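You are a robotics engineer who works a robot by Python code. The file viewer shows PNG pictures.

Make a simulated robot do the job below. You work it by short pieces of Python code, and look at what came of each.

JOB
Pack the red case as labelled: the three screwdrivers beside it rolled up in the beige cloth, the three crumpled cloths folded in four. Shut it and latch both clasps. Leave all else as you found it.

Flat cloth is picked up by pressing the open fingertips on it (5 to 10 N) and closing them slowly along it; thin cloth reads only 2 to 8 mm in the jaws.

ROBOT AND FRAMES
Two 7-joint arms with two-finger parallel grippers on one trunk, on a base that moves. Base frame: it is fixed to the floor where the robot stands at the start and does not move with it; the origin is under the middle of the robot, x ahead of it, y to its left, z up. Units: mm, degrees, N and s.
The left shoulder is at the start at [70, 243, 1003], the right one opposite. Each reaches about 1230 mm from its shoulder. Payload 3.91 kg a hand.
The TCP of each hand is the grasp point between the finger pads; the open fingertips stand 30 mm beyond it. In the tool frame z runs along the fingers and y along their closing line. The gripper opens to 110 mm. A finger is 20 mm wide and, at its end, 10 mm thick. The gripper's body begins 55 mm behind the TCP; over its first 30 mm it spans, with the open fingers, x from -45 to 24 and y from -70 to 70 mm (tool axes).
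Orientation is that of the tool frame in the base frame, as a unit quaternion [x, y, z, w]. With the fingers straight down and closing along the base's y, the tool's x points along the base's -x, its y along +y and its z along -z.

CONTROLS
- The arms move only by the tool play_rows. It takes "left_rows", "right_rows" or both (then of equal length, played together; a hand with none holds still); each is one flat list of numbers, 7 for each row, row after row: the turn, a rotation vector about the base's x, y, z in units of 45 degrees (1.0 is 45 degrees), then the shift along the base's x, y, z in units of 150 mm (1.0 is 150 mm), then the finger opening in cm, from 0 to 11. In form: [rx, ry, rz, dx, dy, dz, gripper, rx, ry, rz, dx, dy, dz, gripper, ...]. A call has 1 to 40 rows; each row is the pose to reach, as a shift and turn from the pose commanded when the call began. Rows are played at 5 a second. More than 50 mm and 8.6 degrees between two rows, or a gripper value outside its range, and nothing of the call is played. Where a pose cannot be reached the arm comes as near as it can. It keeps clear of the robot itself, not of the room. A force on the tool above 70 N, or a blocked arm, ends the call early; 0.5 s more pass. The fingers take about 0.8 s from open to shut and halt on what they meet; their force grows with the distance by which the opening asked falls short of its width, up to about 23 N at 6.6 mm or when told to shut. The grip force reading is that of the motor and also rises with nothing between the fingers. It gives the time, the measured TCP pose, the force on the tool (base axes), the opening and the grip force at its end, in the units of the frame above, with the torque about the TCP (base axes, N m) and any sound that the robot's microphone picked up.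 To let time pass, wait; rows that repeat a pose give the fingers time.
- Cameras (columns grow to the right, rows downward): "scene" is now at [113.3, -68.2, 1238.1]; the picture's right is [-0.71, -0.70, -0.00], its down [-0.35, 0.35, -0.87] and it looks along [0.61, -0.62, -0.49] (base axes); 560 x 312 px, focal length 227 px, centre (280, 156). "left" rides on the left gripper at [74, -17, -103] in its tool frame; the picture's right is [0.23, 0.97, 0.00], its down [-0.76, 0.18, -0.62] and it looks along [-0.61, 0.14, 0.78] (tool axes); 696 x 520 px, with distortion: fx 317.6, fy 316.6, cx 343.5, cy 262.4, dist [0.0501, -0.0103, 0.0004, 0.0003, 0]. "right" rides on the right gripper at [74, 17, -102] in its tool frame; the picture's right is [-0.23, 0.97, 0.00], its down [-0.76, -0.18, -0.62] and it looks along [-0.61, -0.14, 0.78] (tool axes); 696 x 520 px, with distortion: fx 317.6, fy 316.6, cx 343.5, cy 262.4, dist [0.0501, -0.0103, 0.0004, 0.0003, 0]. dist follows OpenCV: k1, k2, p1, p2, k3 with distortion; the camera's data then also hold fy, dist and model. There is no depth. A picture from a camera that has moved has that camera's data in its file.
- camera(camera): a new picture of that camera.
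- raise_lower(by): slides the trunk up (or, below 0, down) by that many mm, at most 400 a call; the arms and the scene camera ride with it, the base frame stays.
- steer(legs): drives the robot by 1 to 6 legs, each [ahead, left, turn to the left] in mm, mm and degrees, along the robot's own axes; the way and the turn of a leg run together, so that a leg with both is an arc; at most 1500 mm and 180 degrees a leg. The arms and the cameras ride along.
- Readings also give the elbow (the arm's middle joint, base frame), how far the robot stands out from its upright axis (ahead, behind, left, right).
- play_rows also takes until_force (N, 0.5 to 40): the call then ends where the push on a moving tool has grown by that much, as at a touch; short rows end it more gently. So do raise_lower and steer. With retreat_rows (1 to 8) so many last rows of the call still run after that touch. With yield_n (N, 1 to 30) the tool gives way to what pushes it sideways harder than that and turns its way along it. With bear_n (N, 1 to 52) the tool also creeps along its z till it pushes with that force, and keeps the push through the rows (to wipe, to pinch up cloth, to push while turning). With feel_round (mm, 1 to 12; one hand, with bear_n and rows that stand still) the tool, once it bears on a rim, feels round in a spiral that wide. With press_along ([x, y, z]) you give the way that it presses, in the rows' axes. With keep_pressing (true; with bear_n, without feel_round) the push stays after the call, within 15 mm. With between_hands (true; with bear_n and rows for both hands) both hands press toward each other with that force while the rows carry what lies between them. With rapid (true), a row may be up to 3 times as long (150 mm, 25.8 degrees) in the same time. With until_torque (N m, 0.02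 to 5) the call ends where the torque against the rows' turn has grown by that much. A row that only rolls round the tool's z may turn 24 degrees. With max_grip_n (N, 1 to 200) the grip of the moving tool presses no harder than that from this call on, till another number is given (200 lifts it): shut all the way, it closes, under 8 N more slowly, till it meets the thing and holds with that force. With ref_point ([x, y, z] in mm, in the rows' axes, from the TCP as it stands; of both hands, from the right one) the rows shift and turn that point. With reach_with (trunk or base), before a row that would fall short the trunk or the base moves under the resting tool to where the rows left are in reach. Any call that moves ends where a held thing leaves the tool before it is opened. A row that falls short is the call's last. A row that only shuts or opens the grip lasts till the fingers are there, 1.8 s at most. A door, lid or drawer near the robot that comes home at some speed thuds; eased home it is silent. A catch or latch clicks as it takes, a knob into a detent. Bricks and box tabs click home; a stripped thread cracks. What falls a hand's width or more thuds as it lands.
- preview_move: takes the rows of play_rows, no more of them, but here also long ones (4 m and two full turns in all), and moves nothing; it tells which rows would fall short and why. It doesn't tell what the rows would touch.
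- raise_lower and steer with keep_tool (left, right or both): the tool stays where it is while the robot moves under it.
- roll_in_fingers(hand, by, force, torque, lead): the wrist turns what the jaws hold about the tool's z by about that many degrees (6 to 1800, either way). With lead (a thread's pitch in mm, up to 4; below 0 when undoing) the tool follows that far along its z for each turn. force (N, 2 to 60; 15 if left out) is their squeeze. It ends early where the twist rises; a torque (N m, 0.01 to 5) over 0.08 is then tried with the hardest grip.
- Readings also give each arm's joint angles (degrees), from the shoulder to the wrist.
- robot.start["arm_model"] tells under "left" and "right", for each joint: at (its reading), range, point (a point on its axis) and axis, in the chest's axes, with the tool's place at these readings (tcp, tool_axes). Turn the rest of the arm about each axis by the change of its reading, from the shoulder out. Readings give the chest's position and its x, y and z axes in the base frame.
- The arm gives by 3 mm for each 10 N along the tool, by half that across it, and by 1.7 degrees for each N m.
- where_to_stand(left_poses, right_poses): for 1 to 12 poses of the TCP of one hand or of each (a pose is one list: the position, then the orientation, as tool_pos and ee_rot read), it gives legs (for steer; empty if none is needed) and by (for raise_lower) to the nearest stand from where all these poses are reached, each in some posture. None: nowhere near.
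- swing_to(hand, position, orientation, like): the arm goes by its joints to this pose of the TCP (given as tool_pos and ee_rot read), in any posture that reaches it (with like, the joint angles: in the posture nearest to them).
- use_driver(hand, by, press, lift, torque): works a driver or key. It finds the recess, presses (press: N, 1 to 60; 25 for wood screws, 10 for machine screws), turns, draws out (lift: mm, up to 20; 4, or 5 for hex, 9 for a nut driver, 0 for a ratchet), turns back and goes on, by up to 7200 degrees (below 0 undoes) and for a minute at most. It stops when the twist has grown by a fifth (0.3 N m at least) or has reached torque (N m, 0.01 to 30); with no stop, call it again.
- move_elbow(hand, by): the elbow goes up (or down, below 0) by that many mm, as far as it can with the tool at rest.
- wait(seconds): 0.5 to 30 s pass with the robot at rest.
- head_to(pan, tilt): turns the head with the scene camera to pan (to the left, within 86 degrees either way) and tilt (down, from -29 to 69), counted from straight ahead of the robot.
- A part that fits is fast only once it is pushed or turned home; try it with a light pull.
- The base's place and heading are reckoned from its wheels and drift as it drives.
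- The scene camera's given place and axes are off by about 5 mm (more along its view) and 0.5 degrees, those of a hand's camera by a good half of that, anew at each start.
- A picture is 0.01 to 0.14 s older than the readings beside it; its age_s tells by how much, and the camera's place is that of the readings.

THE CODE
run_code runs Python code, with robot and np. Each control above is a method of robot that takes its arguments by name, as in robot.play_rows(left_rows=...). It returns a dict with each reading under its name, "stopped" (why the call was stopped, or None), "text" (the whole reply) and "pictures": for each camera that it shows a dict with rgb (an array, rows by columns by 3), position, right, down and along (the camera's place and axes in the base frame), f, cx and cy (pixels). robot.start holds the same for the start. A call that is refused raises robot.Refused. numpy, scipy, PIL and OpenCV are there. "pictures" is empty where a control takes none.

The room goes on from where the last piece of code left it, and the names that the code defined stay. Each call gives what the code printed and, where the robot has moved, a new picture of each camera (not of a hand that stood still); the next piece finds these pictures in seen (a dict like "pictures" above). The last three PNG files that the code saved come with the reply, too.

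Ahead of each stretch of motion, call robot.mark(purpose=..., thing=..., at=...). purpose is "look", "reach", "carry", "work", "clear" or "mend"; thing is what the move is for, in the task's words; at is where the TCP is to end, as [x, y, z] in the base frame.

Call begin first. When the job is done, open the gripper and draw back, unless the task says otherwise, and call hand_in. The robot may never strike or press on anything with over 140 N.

Request:
begin()

```text
The code runs in /workdir/runs/start0.
time: 0.0
left_tool_pos: [639.0, -12.0, 1136.6]
left_ee_rot: [0.0, 1.0, 0.001, 0.0]
left_wrist_force: [0.0, 0.0, 0.0]
left_torque: [0.0, 0.0, 0.0]
left_grip_width: 109.9
left_finger_force: 0.0
left_joint angles: [120.3, 28.0, -91.2, 103.5, -60.7, 96.3, -103.2]
left_elbow: [498.0, 464.0, 1252.0]
right_tool_pos: [412.0, -613.3, 1146.5]
right_ee_rot: [0.0, 1.0, 0.0, 0.0]
right_wrist_force: [0.0, 0.0, 0.0]
right_torque: [0.0, 0.0, 0.0]
right_grip_width: 109.9
right_finger_force: 0.1
right_joint angles: [35.2, 125.1, -17.8, 117.4, 125.3, -95.3, 12.8]
right_elbow: [-75.0, -692.0, 1269.0]
trunk travel left (down, up): [-448.0, 492.0]
robot x, y, heading: [-2.2, -0.9, 0.1]
stands out: [690.0, 270.0, 540.0, 780.0]
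chest position: [-2.3, -1.4, 1003.5]
chest axes: [[1.0, 0.0001, 0.0022], [-0.0002, 1.0, 0.0014], [-0.0022, -0.0014, 1.0]]
head pan, tilt: [-45.2, 29.6]
at 0 s; pictures: scene, right, left
```

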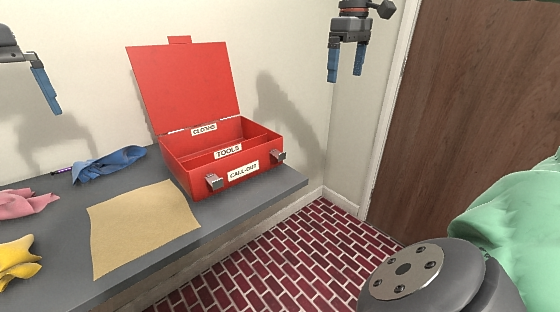

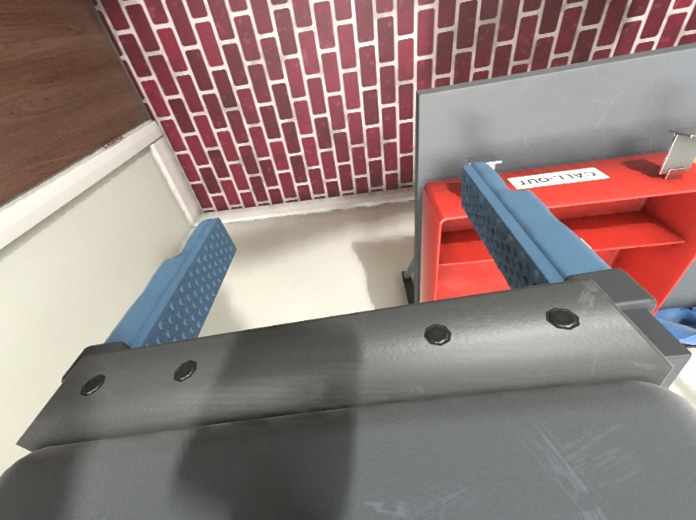

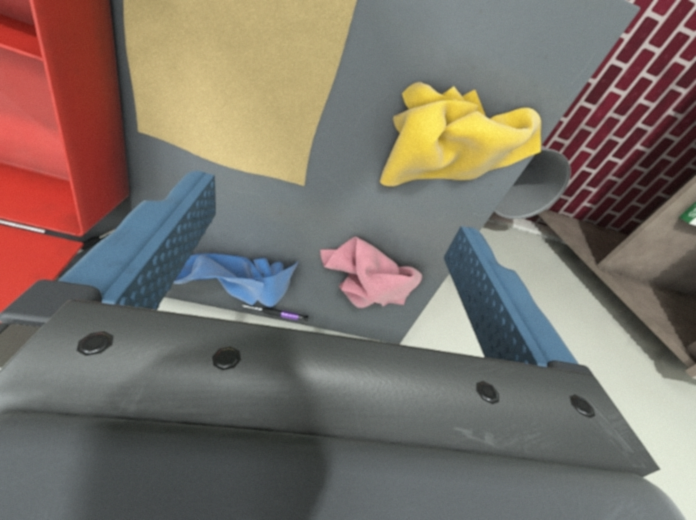

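```python
import numpy as np, cv2, os
from PIL import Image
print(os.getcwd())
s=robot.start
print(s.keys())
for k,p in s['pictures'].items():
    print(k,{a:(b if a!='rgb' else b.shape) for a,b in p.items()})
print(s['arm_model'])
def save(p,name,scale=2,crop=None):
    im=p['rgb'] if isinstance(p,dict) else p
    if crop: im=im[crop[1]:crop[3],crop[0]:crop[2]]
    im=cv2.resize(im,None,fx=scale,fy=scale,interpolation=cv2.INTER_CUBIC)
    Image.fromarray(im).save(name)
save(s['pictures']['scene'],'a.png',3)
```

```text
/workdir/runs/start0
dict_keys(['stopped', 'text', 'time', 'left_tool_pos', 'left_ee_rot', 'left_wrist_force', 'left_torque', 'left_grip_width', 'left_finger_force', 'left_joint angles', 'left_elbow', 'right_tool_pos', 'right_ee_rot', 'right_wrist_force', 'right_torque', 'right_grip_width', 'right_finger_force', 'right_joint angles', 'right_elbow', 'trunk travel left (down, up)', 'robot x, y, heading', 'stands out', 'chest position', 'chest axes', 'head pan, tilt', 'pictures', 'arm_model'])
scene {'position': array([ 113.3,  -68.2, 1238.1]), 'right': array([-0.7093, -0.7049, -0.0026]), 'down': array([-0.3463,  0.3516, -0.8697]), 'along': array([ 0.614 , -0.616 , -0.4935]), 'f': 227.4, 'cx': 280.0, 'cy': 156.0, 'age_s': 0.115, 'rgb': (312, 560, 3)}
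right {'position': array([ 339.4, -595.8, 1248.8]), 'right': array([ 2.273e-01,  9.739e-01, -4.000e-04]), 'down': array([ 0.7614, -0.1775,  0.6236]), 'along': array([ 0.6072, -0.142 , -0.7817]), 'f': 317.6, 'cx': 343.5, 'cy': 262.4, 'fy': 316.6, 'dist': array([ 0.0501, -0.0103,  0.0004,  0.0003,  0.    ]), 'model': 'radial', 'age_s': 0.114, 'rgb': (520, 696, 3)}
left {'position': array([ 565.2,  -29.7, 1239. ]), 'right': array([-2.270e-01,  9.739e-01,  1.000e-04]), 'down': array([0.7618, 0.1775, 0.623 ]), 'along': array([ 0.6067,  0.1415, -0.7823]), 'f': 317.6, 'cx': 343.5, 'cy': 262.4, 'fy': 316.6, 'dist': array([ 0.0501, -0.0103,  0.0004,  0.0003,  0.    ]), 'model': 'radial', 'age_s': 0.114, 'rgb': (520, 696, 3)}
{'left': {'at': [120.32, 27.98, -91.2, 103.45, -60.71, 96.28, -103.16], 'range': [[-66.0, 170.0], [-23.0, 147.0], [-147.0, 147.0], [2.0, 144.0], [-164.0, 164.0], [-115.0, 115.0], [-172.0, 172.0]], 'point': [[72.2, 157.3, -1.1], [72.2, 243.9, -1.3], [196.1, 320.2, 70.7], [500.5, 465.2, 246.7], [567.9, 320.0, 282.2], [644.9, -8.5, 319.5], [644.7, -8.6, 264.5]], 'axis': [[0.0, -1.0, 0.0014], [-0.503, 0.0012, 0.8643], [-0.7633, -0.4698, -0.4435], [0.4944, 0.0172, -0.8691], [-0.227, 0.9677, -0.11], [0.9737, 0.2279, -0.0045], [0.0042, 0.0017, 1.0]], 'slides': [False, False, False, False, False, False, False], 'tcp': [644.1, -8.8, 129.5], 'tool_axes': [[-1.0, -0.0001, 0.0042], [-0.0001, 1.0, -0.0017], [-0.0042, -0.0017, -1.0]]}, 'right': {'at': [35.19, 125.06, -17.79, 117.37, 125.27, -95.27, 12.77], 'range': [[-66.0, 170.0], [-23.0, 147.0], [-147.0, 147.0], [2.0, 144.0], [-164.0, 164.0], [-115.0, 115.0], [-172.0, 172.0]], 'point': [[72.2, -154.4, -0.7], [72.2, -241.1, -0.6], [18.7, -373.7, 75.9], [-72.0, -689.8, 267.1], [88.1, -684.6, 302.5], [417.8, -609.7, 332.2],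 [417.6, -609.8, 277.2]], 'axis': [[0.0, -1.0, 0.0014], [-0.8185, -0.0008, -0.5745], [-0.33, -0.8179, 0.4714], [-0.1977, 0.5482, 0.8127], [0.9714, 0.2206, 0.0876], [0.2214, -0.9752, 0.0012], [-0.0039, -0.0021, -1.0]], 'slides': [False, False, False, False, False, False, False], 'tcp': [417.1, -610.1, 142.2], 'tool_axes': [[-1.0, -0.0004, 0.0039], [-0.0004, 1.0, -0.0021], [-0.0039, -0.0021, -1.0]]}}
at 0 s; pictures: a.png
```

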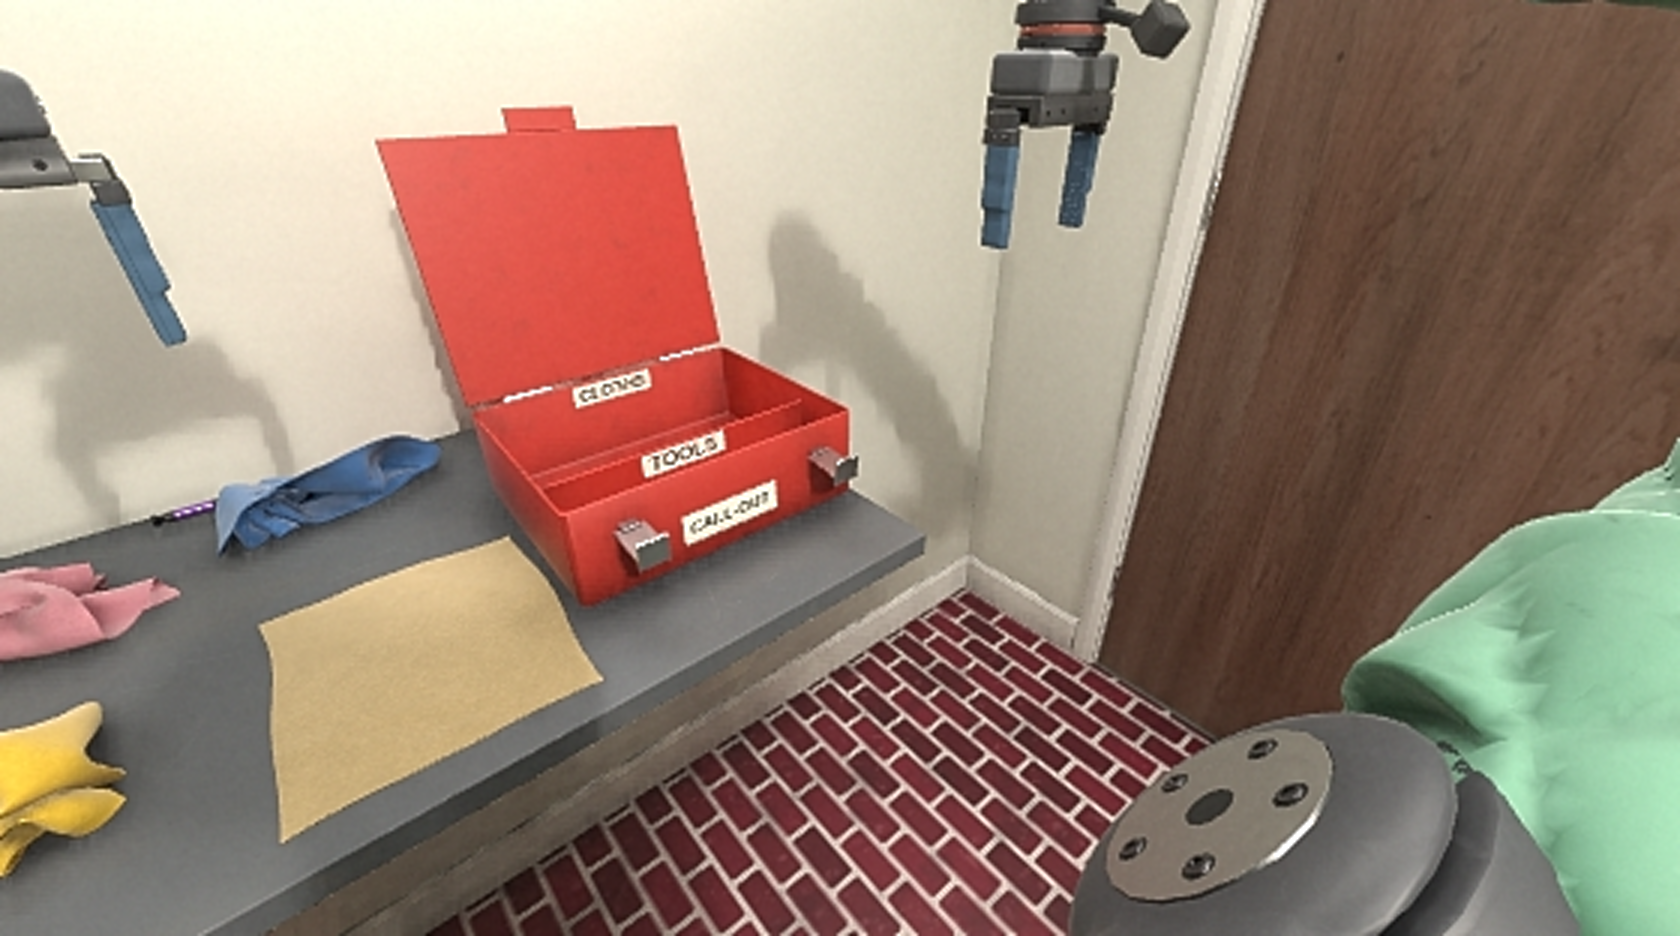

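```python
robot.mark(purpose="look",thing="the three screwdrivers",at=[639,-12,1137])
r=robot.head_to(pan=0,tilt=35)
print(r['text'])
p=robot.camera(camera='scene')['pictures']['scene']
P0=dict(s['pictures']); P1=p
save(p,'a.png',3)
```

```text
time: 1.5
left_tool_pos: [638.8, -12.1, 1136.3]
left_ee_rot: [0.0, 1.0, 0.001, 0.001]
left_wrist_force: [0.1, 0.1, -0.2]
left_torque: [0.0, 0.02, 0.0]
left_grip_width: 109.9
left_finger_force: 0.1
left_joint angles: [120.3, 28.0, -91.2, 103.5, -60.8, 96.3, -103.1]
left_elbow: [498.0, 463.0, 1252.0]
right_tool_pos: [411.7, -613.5, 1146.5]
right_ee_rot: [0.0, 1.0, 0.001, 0.001]
right_wrist_force: [0.0, 0.2, 0.2]
right_torque: [-0.04, 0.0, 0.0]
right_grip_width: 109.9
right_finger_force: 0.0
right_joint angles: [35.3, 125.0, -17.9, 117.4, 125.3, -95.3, 12.7]
right_elbow: [-75.0, -692.0, 1269.0]
trunk travel left (down, up): [-448.0, 492.0]
robot x, y, heading: [-2.2, -0.9, 0.1]
stands out: [690.0, 270.0, 540.0, 780.0]
chest position: [-2.3, -1.4, 1003.5]
chest axes: [[1.0, 0.0001, 0.0022], [-0.0001, 1.0, 0.0014], [-0.0022, -0.0014, 1.0]]
head pan, tilt: [-0.1, 35.0]
at 2 s; pictures: scene, a.png
```

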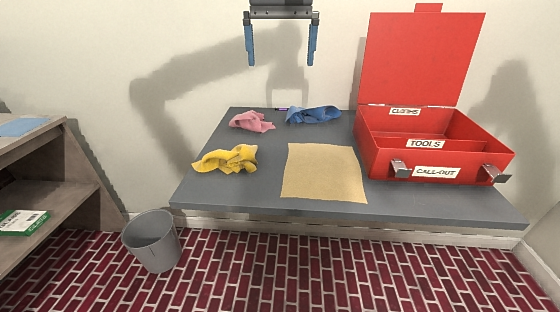

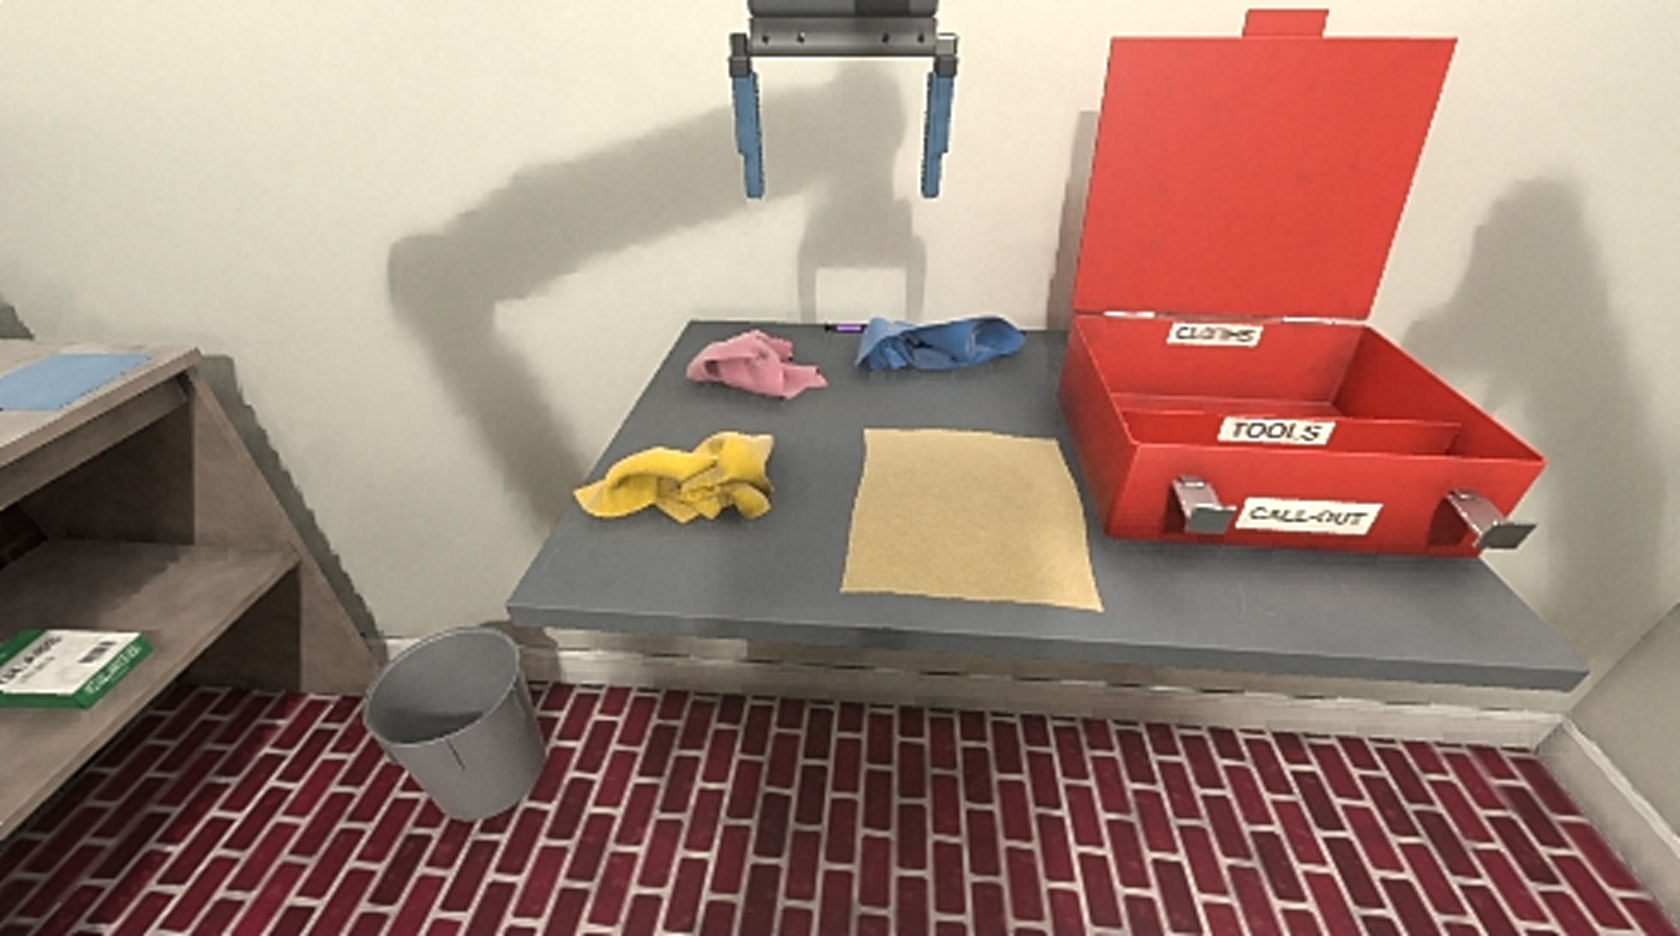

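```python
pr=robot.camera(camera='right')['pictures']['right']
pl=robot.camera(camera='left')['pictures']['left']
save(pr,'a.png',4,(350,120,696,360))
save(pl,'b.png',4,(130,200,460,360))
save(P1,'c.png',5,(330,80,560,230))
```

```text
at 2 s; pictures: a.png, b.png, c.png
```

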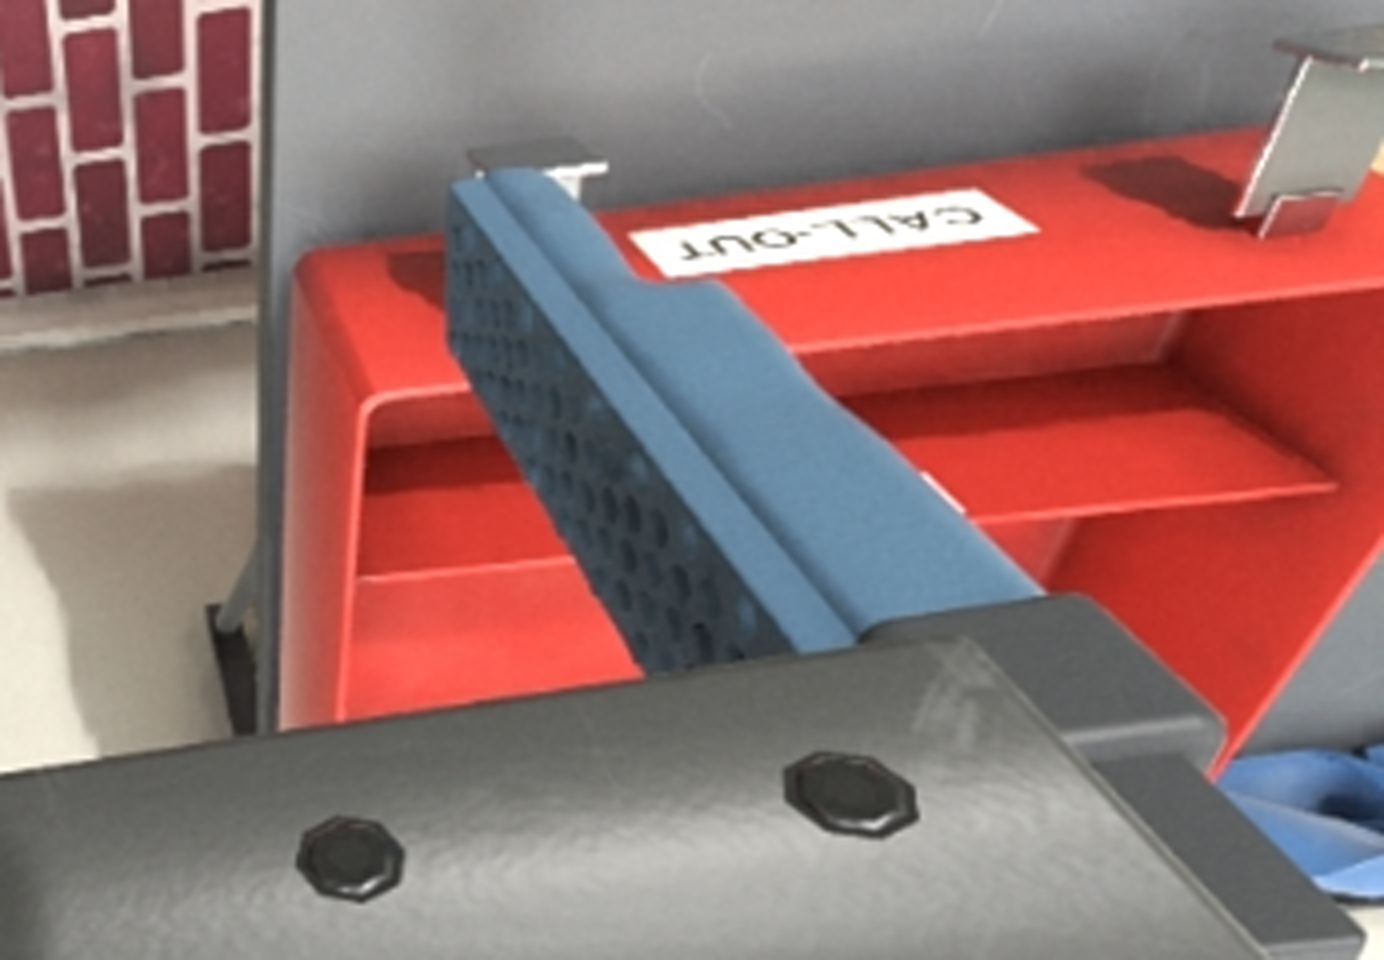

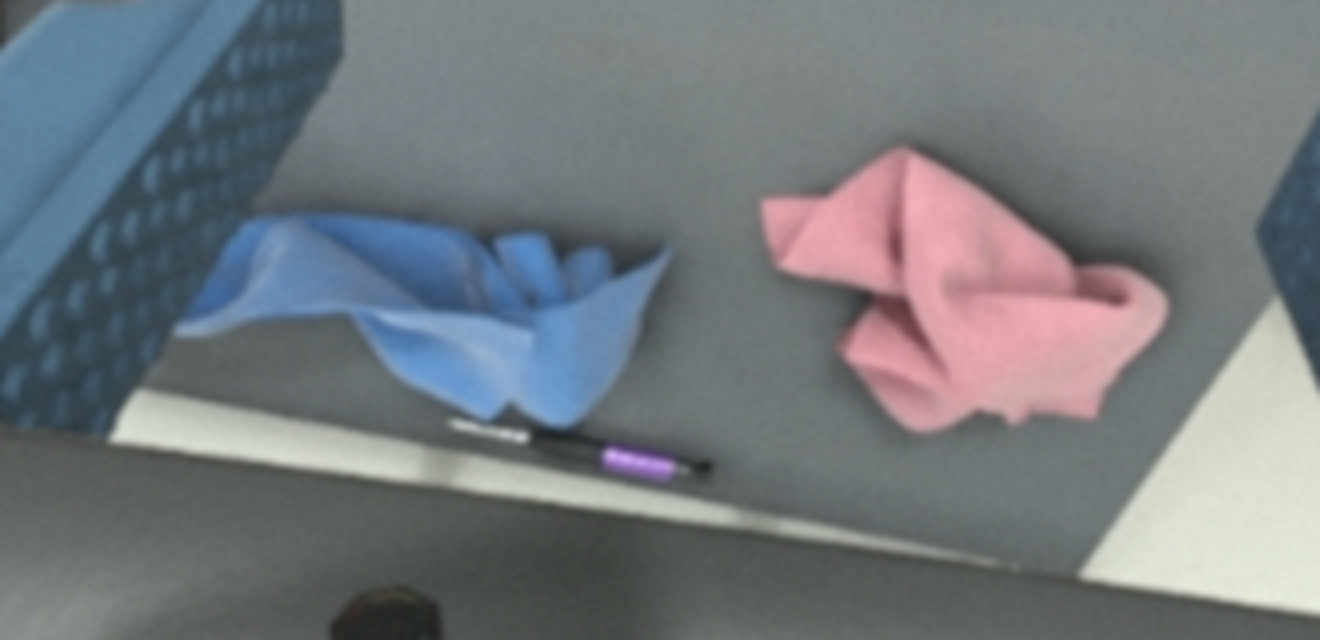

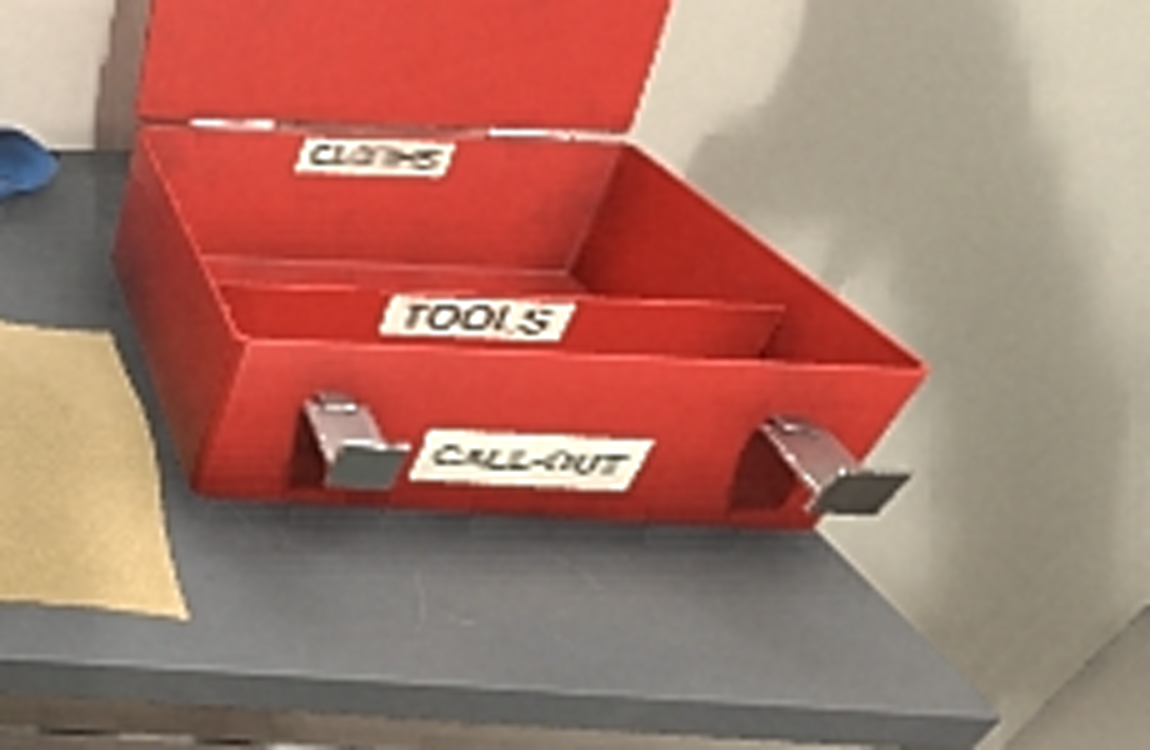

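```python
def ray(p,uv):
    uv=np.array(uv,float)
    fy=p.get('fy',p['f'])
    if 'dist' in p:
        K=np.array([[p['f'],0,p['cx']],[0,fy,p['cy']],[0,0,1]])
        n=cv2.undistortPoints(uv.reshape(1,1,2),K,np.array(p['dist'])).ravel()
    else:
        n=np.array([(uv[0]-p['cx'])/p['f'],(uv[1]-p['cy'])/fy])
    d=n[0]*np.array(p['right'])+n[1]*np.array(p['down'])+np.array(p['along'])
    return np.array(p['position'],float),d/np.linalg.norm(d)
def onz(p,uv,z):
    o,d=ray(p,uv); return o+d*(z-o[2])/d[2]
def tri(*obs):
    A=np.zeros((3,3));b=np.zeros(3)
    R=[ray(p,uv) for p,uv in obs]
    for o,d in R:
        M=np.eye(3)-np.outer(d,d);A+=M;b+=M@o
    X=np.linalg.solve(A,b)
    return X.round(1),[round(float(np.linalg.norm(np.cross(X-o,d))),1) for o,d in R]
def proj(p,X):
    X=np.atleast_2d(np.array(X,float))-np.array(p['position'])
    x=X@np.array(p['right']);y=X@np.array(p['down']);z=X@np.array(p['along'])
    x=x/z;y=y/z
    if 'dist' in p:
        k1,k2,p1,p2,k3=p['dist'];r2=x*x+y*y
        f=1+k1*r2+k2*r2*r2+k3*r2**3
        x,y=x*f+2*p1*x*y+p2*(r2+2*x*x),y*f+p1*(r2+2*y*y)+2*p2*x*y
    return np.stack([p['f']*x+p['cx'],p.get('fy',p['f'])*y+p['cy']],1)
def ortho(p,z,x0,x1,y0,y1,res=1.0,grid=50,name=None):
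    # top view: up = +x, left = +y
    xs=np.arange(x1,x0,-res);ys=np.arange(y1,y0,-res)
    Xg,Yg=np.meshgrid(xs,ys,indexing='ij')
    P=np.stack([Xg.ravel(),Yg.ravel(),np.full(Xg.size,z)],1)
    uv=proj(p,P).astype(np.float32)
    zz=(P-np.array(p['position']))@np.array(p['along'])
    r=np.linalg.norm(P-np.array(p['position']),axis=1)
    uv[zz<0.45*r]=-100
    im=cv2.remap(p['rgb'],uv[:,0].reshape(Xg.shape),uv[:,1].reshape(Xg.shape),cv2.INTER_CUBIC)
    im=np.ascontiguousarray(im)
    if grid:
        ov=im.copy()
        for x in np.arange(np.ceil(x0/grid)*grid,x1,grid):
            r_=int((x1-x)/res);cv2.line(ov,(0,r_),(im.shape[1],r_),(255,255,255),1)
        for y in np.arange(np.ceil(y0/grid)*grid,y1,grid):
            c=int((y1-y)/res);cv2.line(ov,(c,0),(c,im.shape[0]),(255,255,255),1)
        im=cv2.addWeighted(im,0.75,ov,0.25,0)
        for x in np.arange(np.ceil(x0/grid)*grid,x1,grid):
            r_=int((x1-x)/res);cv2.putText(im,str(int(x)),(2,r_-2),0,0.45,(0,255,0),1)
        for y in np.arange(np.ceil(y0/grid)*grid,y1,grid):
            c=int((y1-y)/res);cv2.putText(im,str(int(y)),(c+2,12),0,0.45,(0,255,0),1)
    if name: Image.fromarray(im).save(name)
    return im
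L0=P0['left'];R0=P0['right'];S0=P0['scene']
print('beige far-left',tri((P1,(865/3,430/3)),(L0,(305,185)),(S0,(260/3,627/3))))
print('beige far-right',tri((P1,(1058/3,441/3)),(L0,(139,132)),(S0,(510/3,537/3))))
print('table corner near right',tri((P1,(1590/3,673/3)),(R0,(417,91)),(S0,(925/3,538/3))))
print('table corner near left',tri((P1,(506/3,604/3)),(L0,(640,8))))
print('table far left',tri((P1,(692/3,321/3)),(L0,(401,343))))
print('pink corner',tri((P1,(826/3,385/3)),(L0,(321,250))))
save(pl,'a.png',2)
save(P1,'b.png',8,(270,130,380,215))
save(S0,'c.png',6,(70,165,220,290))
```

```text
beige far-left (array([752.6, -32.5, 848.7]), [4.4, 5.3, 1.4])
beige far-right (array([ 731.2, -229.4,  850.2]), [2.9, 3.9, 1.1])
table corner near right (array([ 442.7, -527. ,  837.8]), [4.4, 10.6, 6.3])
table corner near left (array([508.5, 251.1, 841.5]), [4.8, 4.8])
table far left (array([1043.1,  202.1,  848.2]), [4.7, 4.7])
pink corner (array([851.9,   8.3, 849.9]), [6.4, 6.4])
at 2 s; pictures: a.png, b.png, c.png
```

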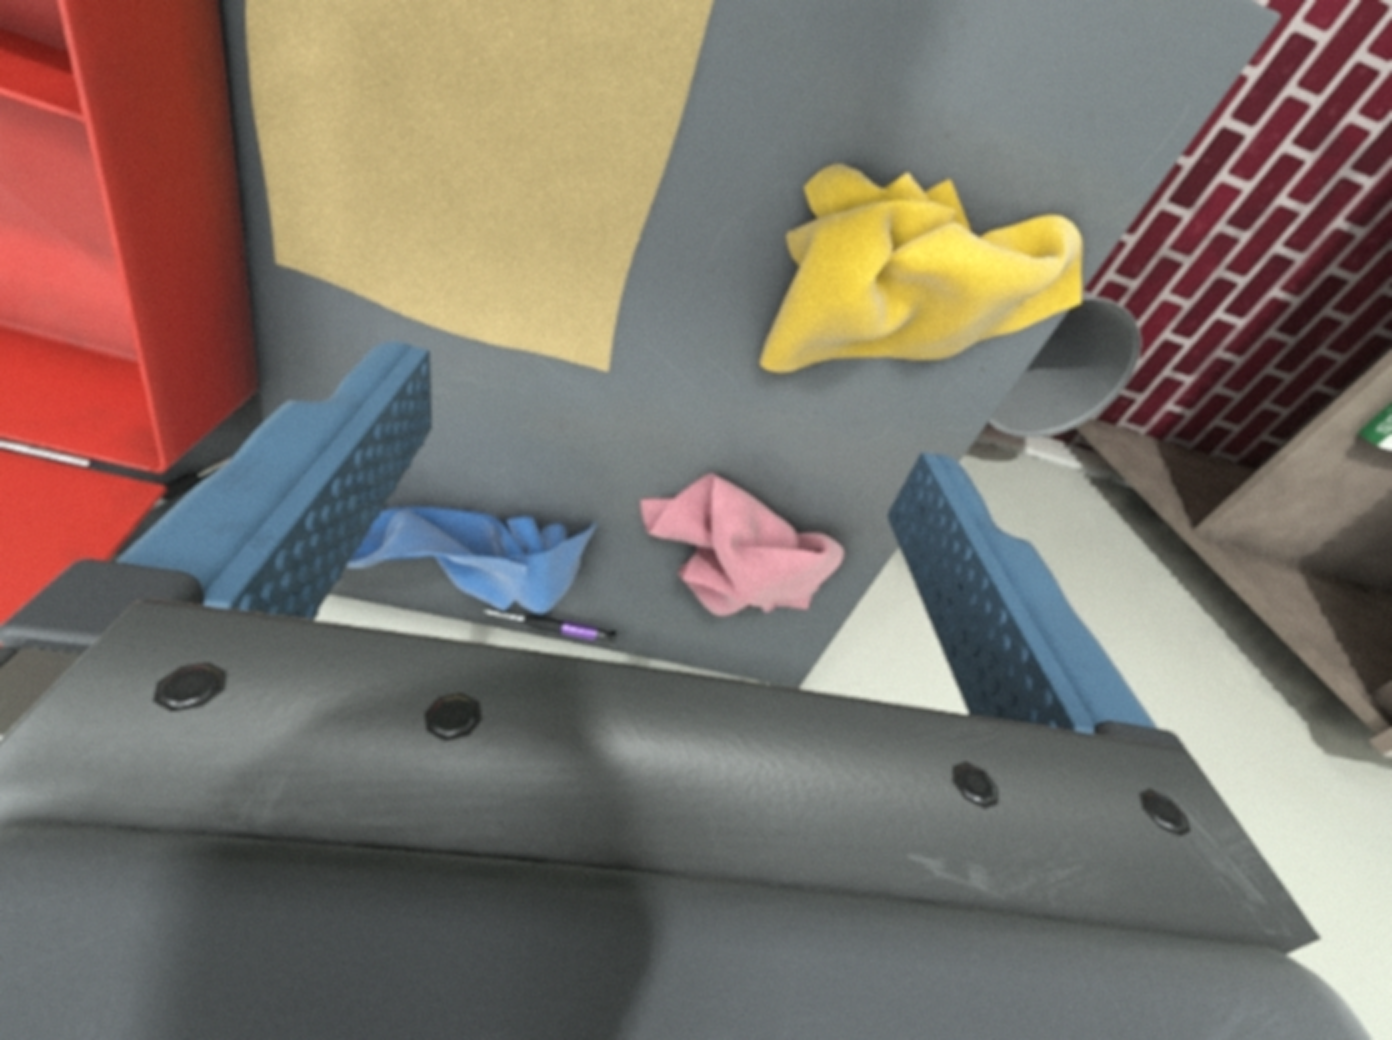

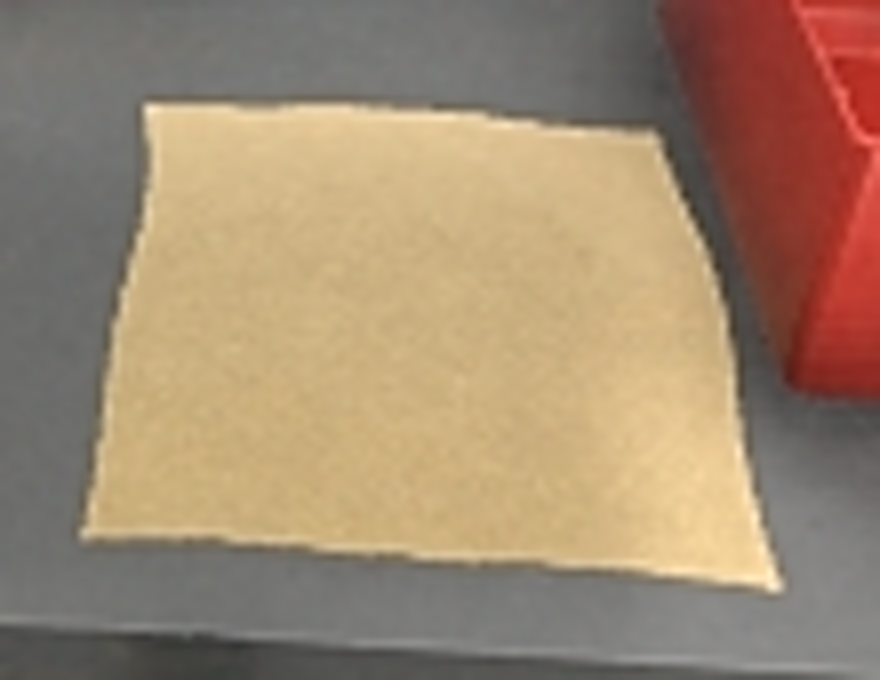

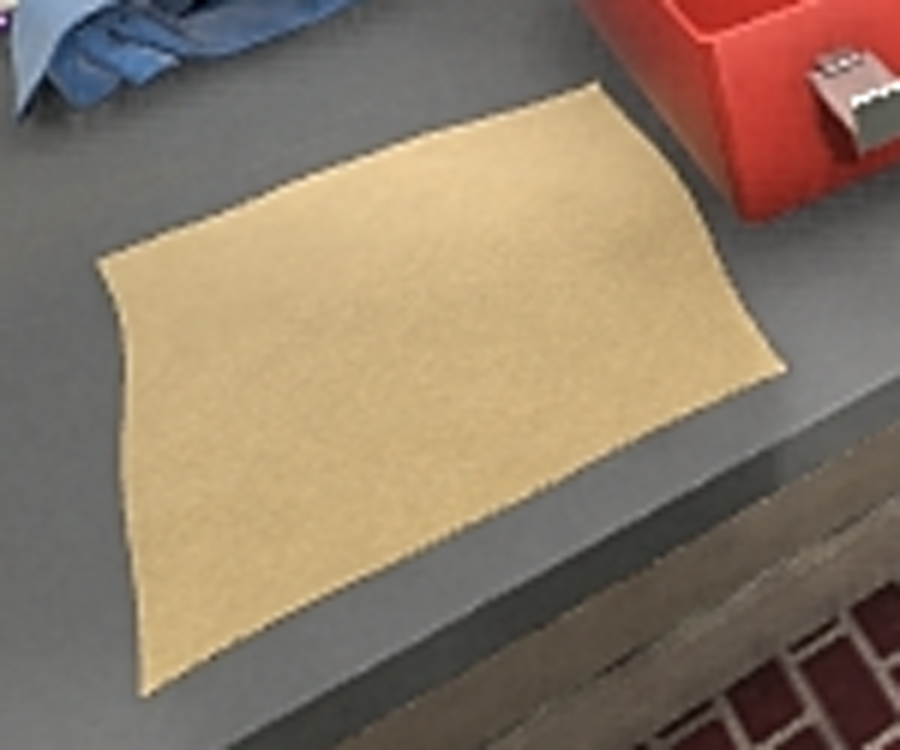

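```python
ortho(P1,847,400,1100,-600,320,0.7,50,'a.png')
ortho(pl,847,400,1100,-400,320,0.6,50,'b.png');
```

```text
at 2 s; pictures: a.png, b.png
```

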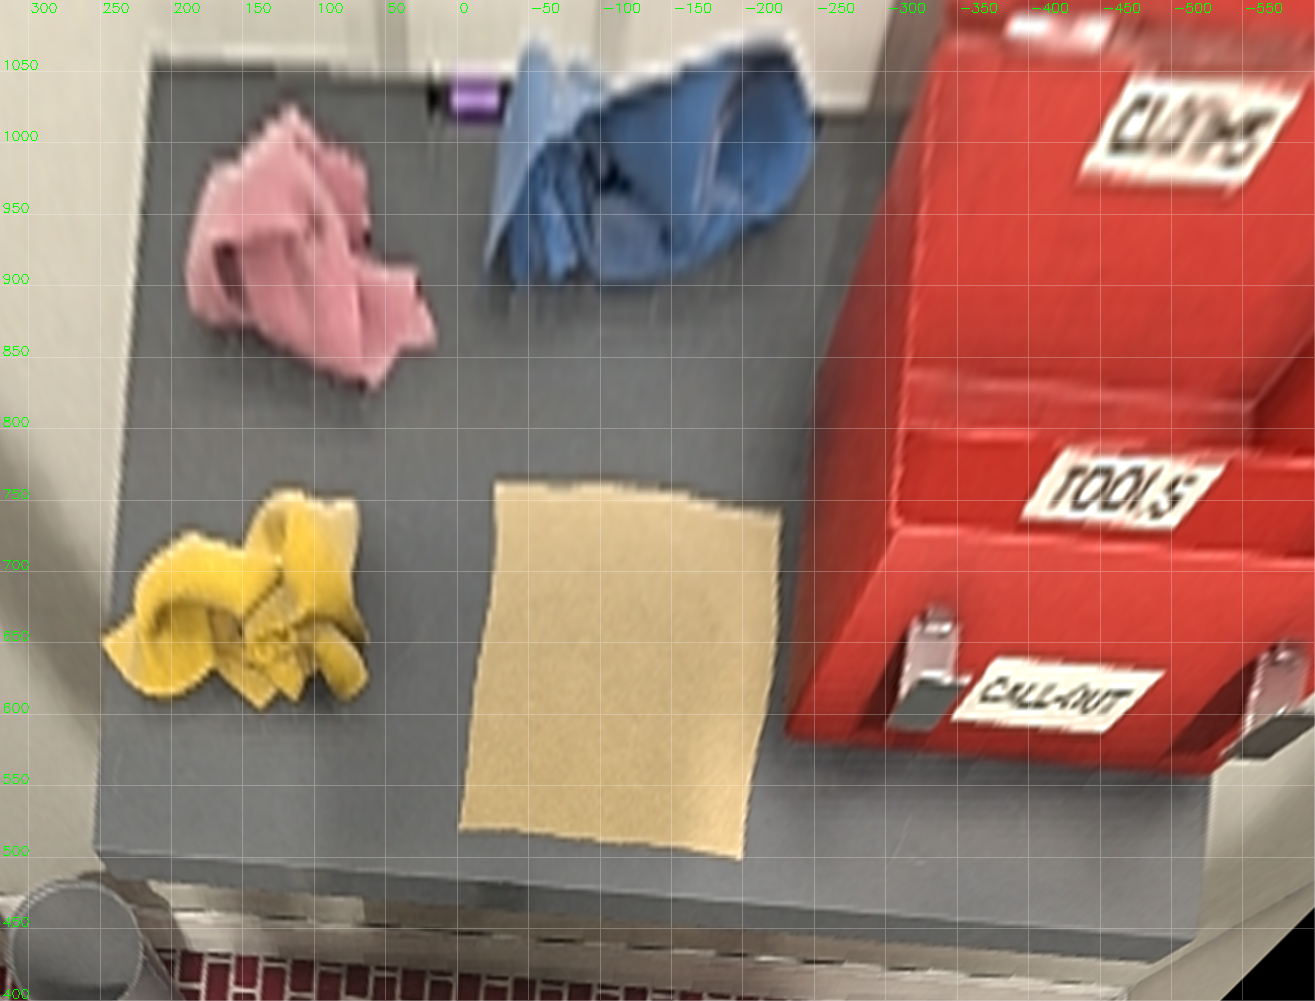

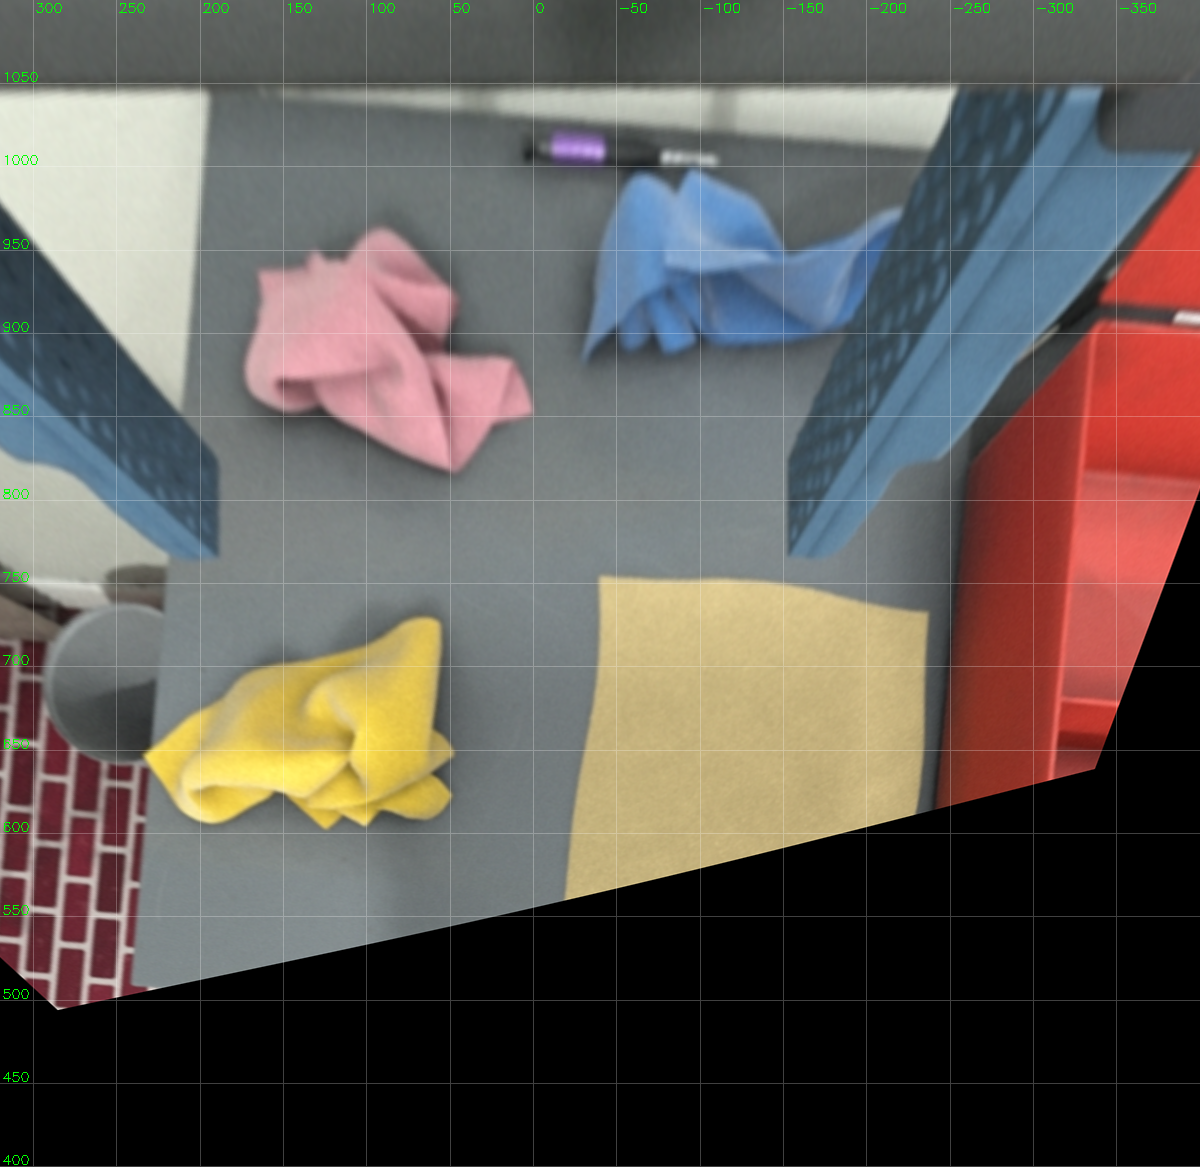

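```python
ims=[robot.camera(camera='left')['pictures']['left']['rgb'].astype(float) for i in range(8)]
avg=np.mean(ims,0).clip(0,255).astype(np.uint8)
g=(255*(avg/255.)**0.7).astype(np.uint8)
save(g,'a.png',10,(40,190,160,280))
save(g,'b.png',10,(220,285,330,335))
ims=[robot.camera(camera='scene')['pictures']['scene']['rgb'].astype(float) for i in range(8)]
avg=np.mean(ims,0).clip(0,255).astype(np.uint8)
save(avg,'c.png',9,(220,90,380,210))
```

```text
at 2 s; pictures: a.png, b.png, c.png
```

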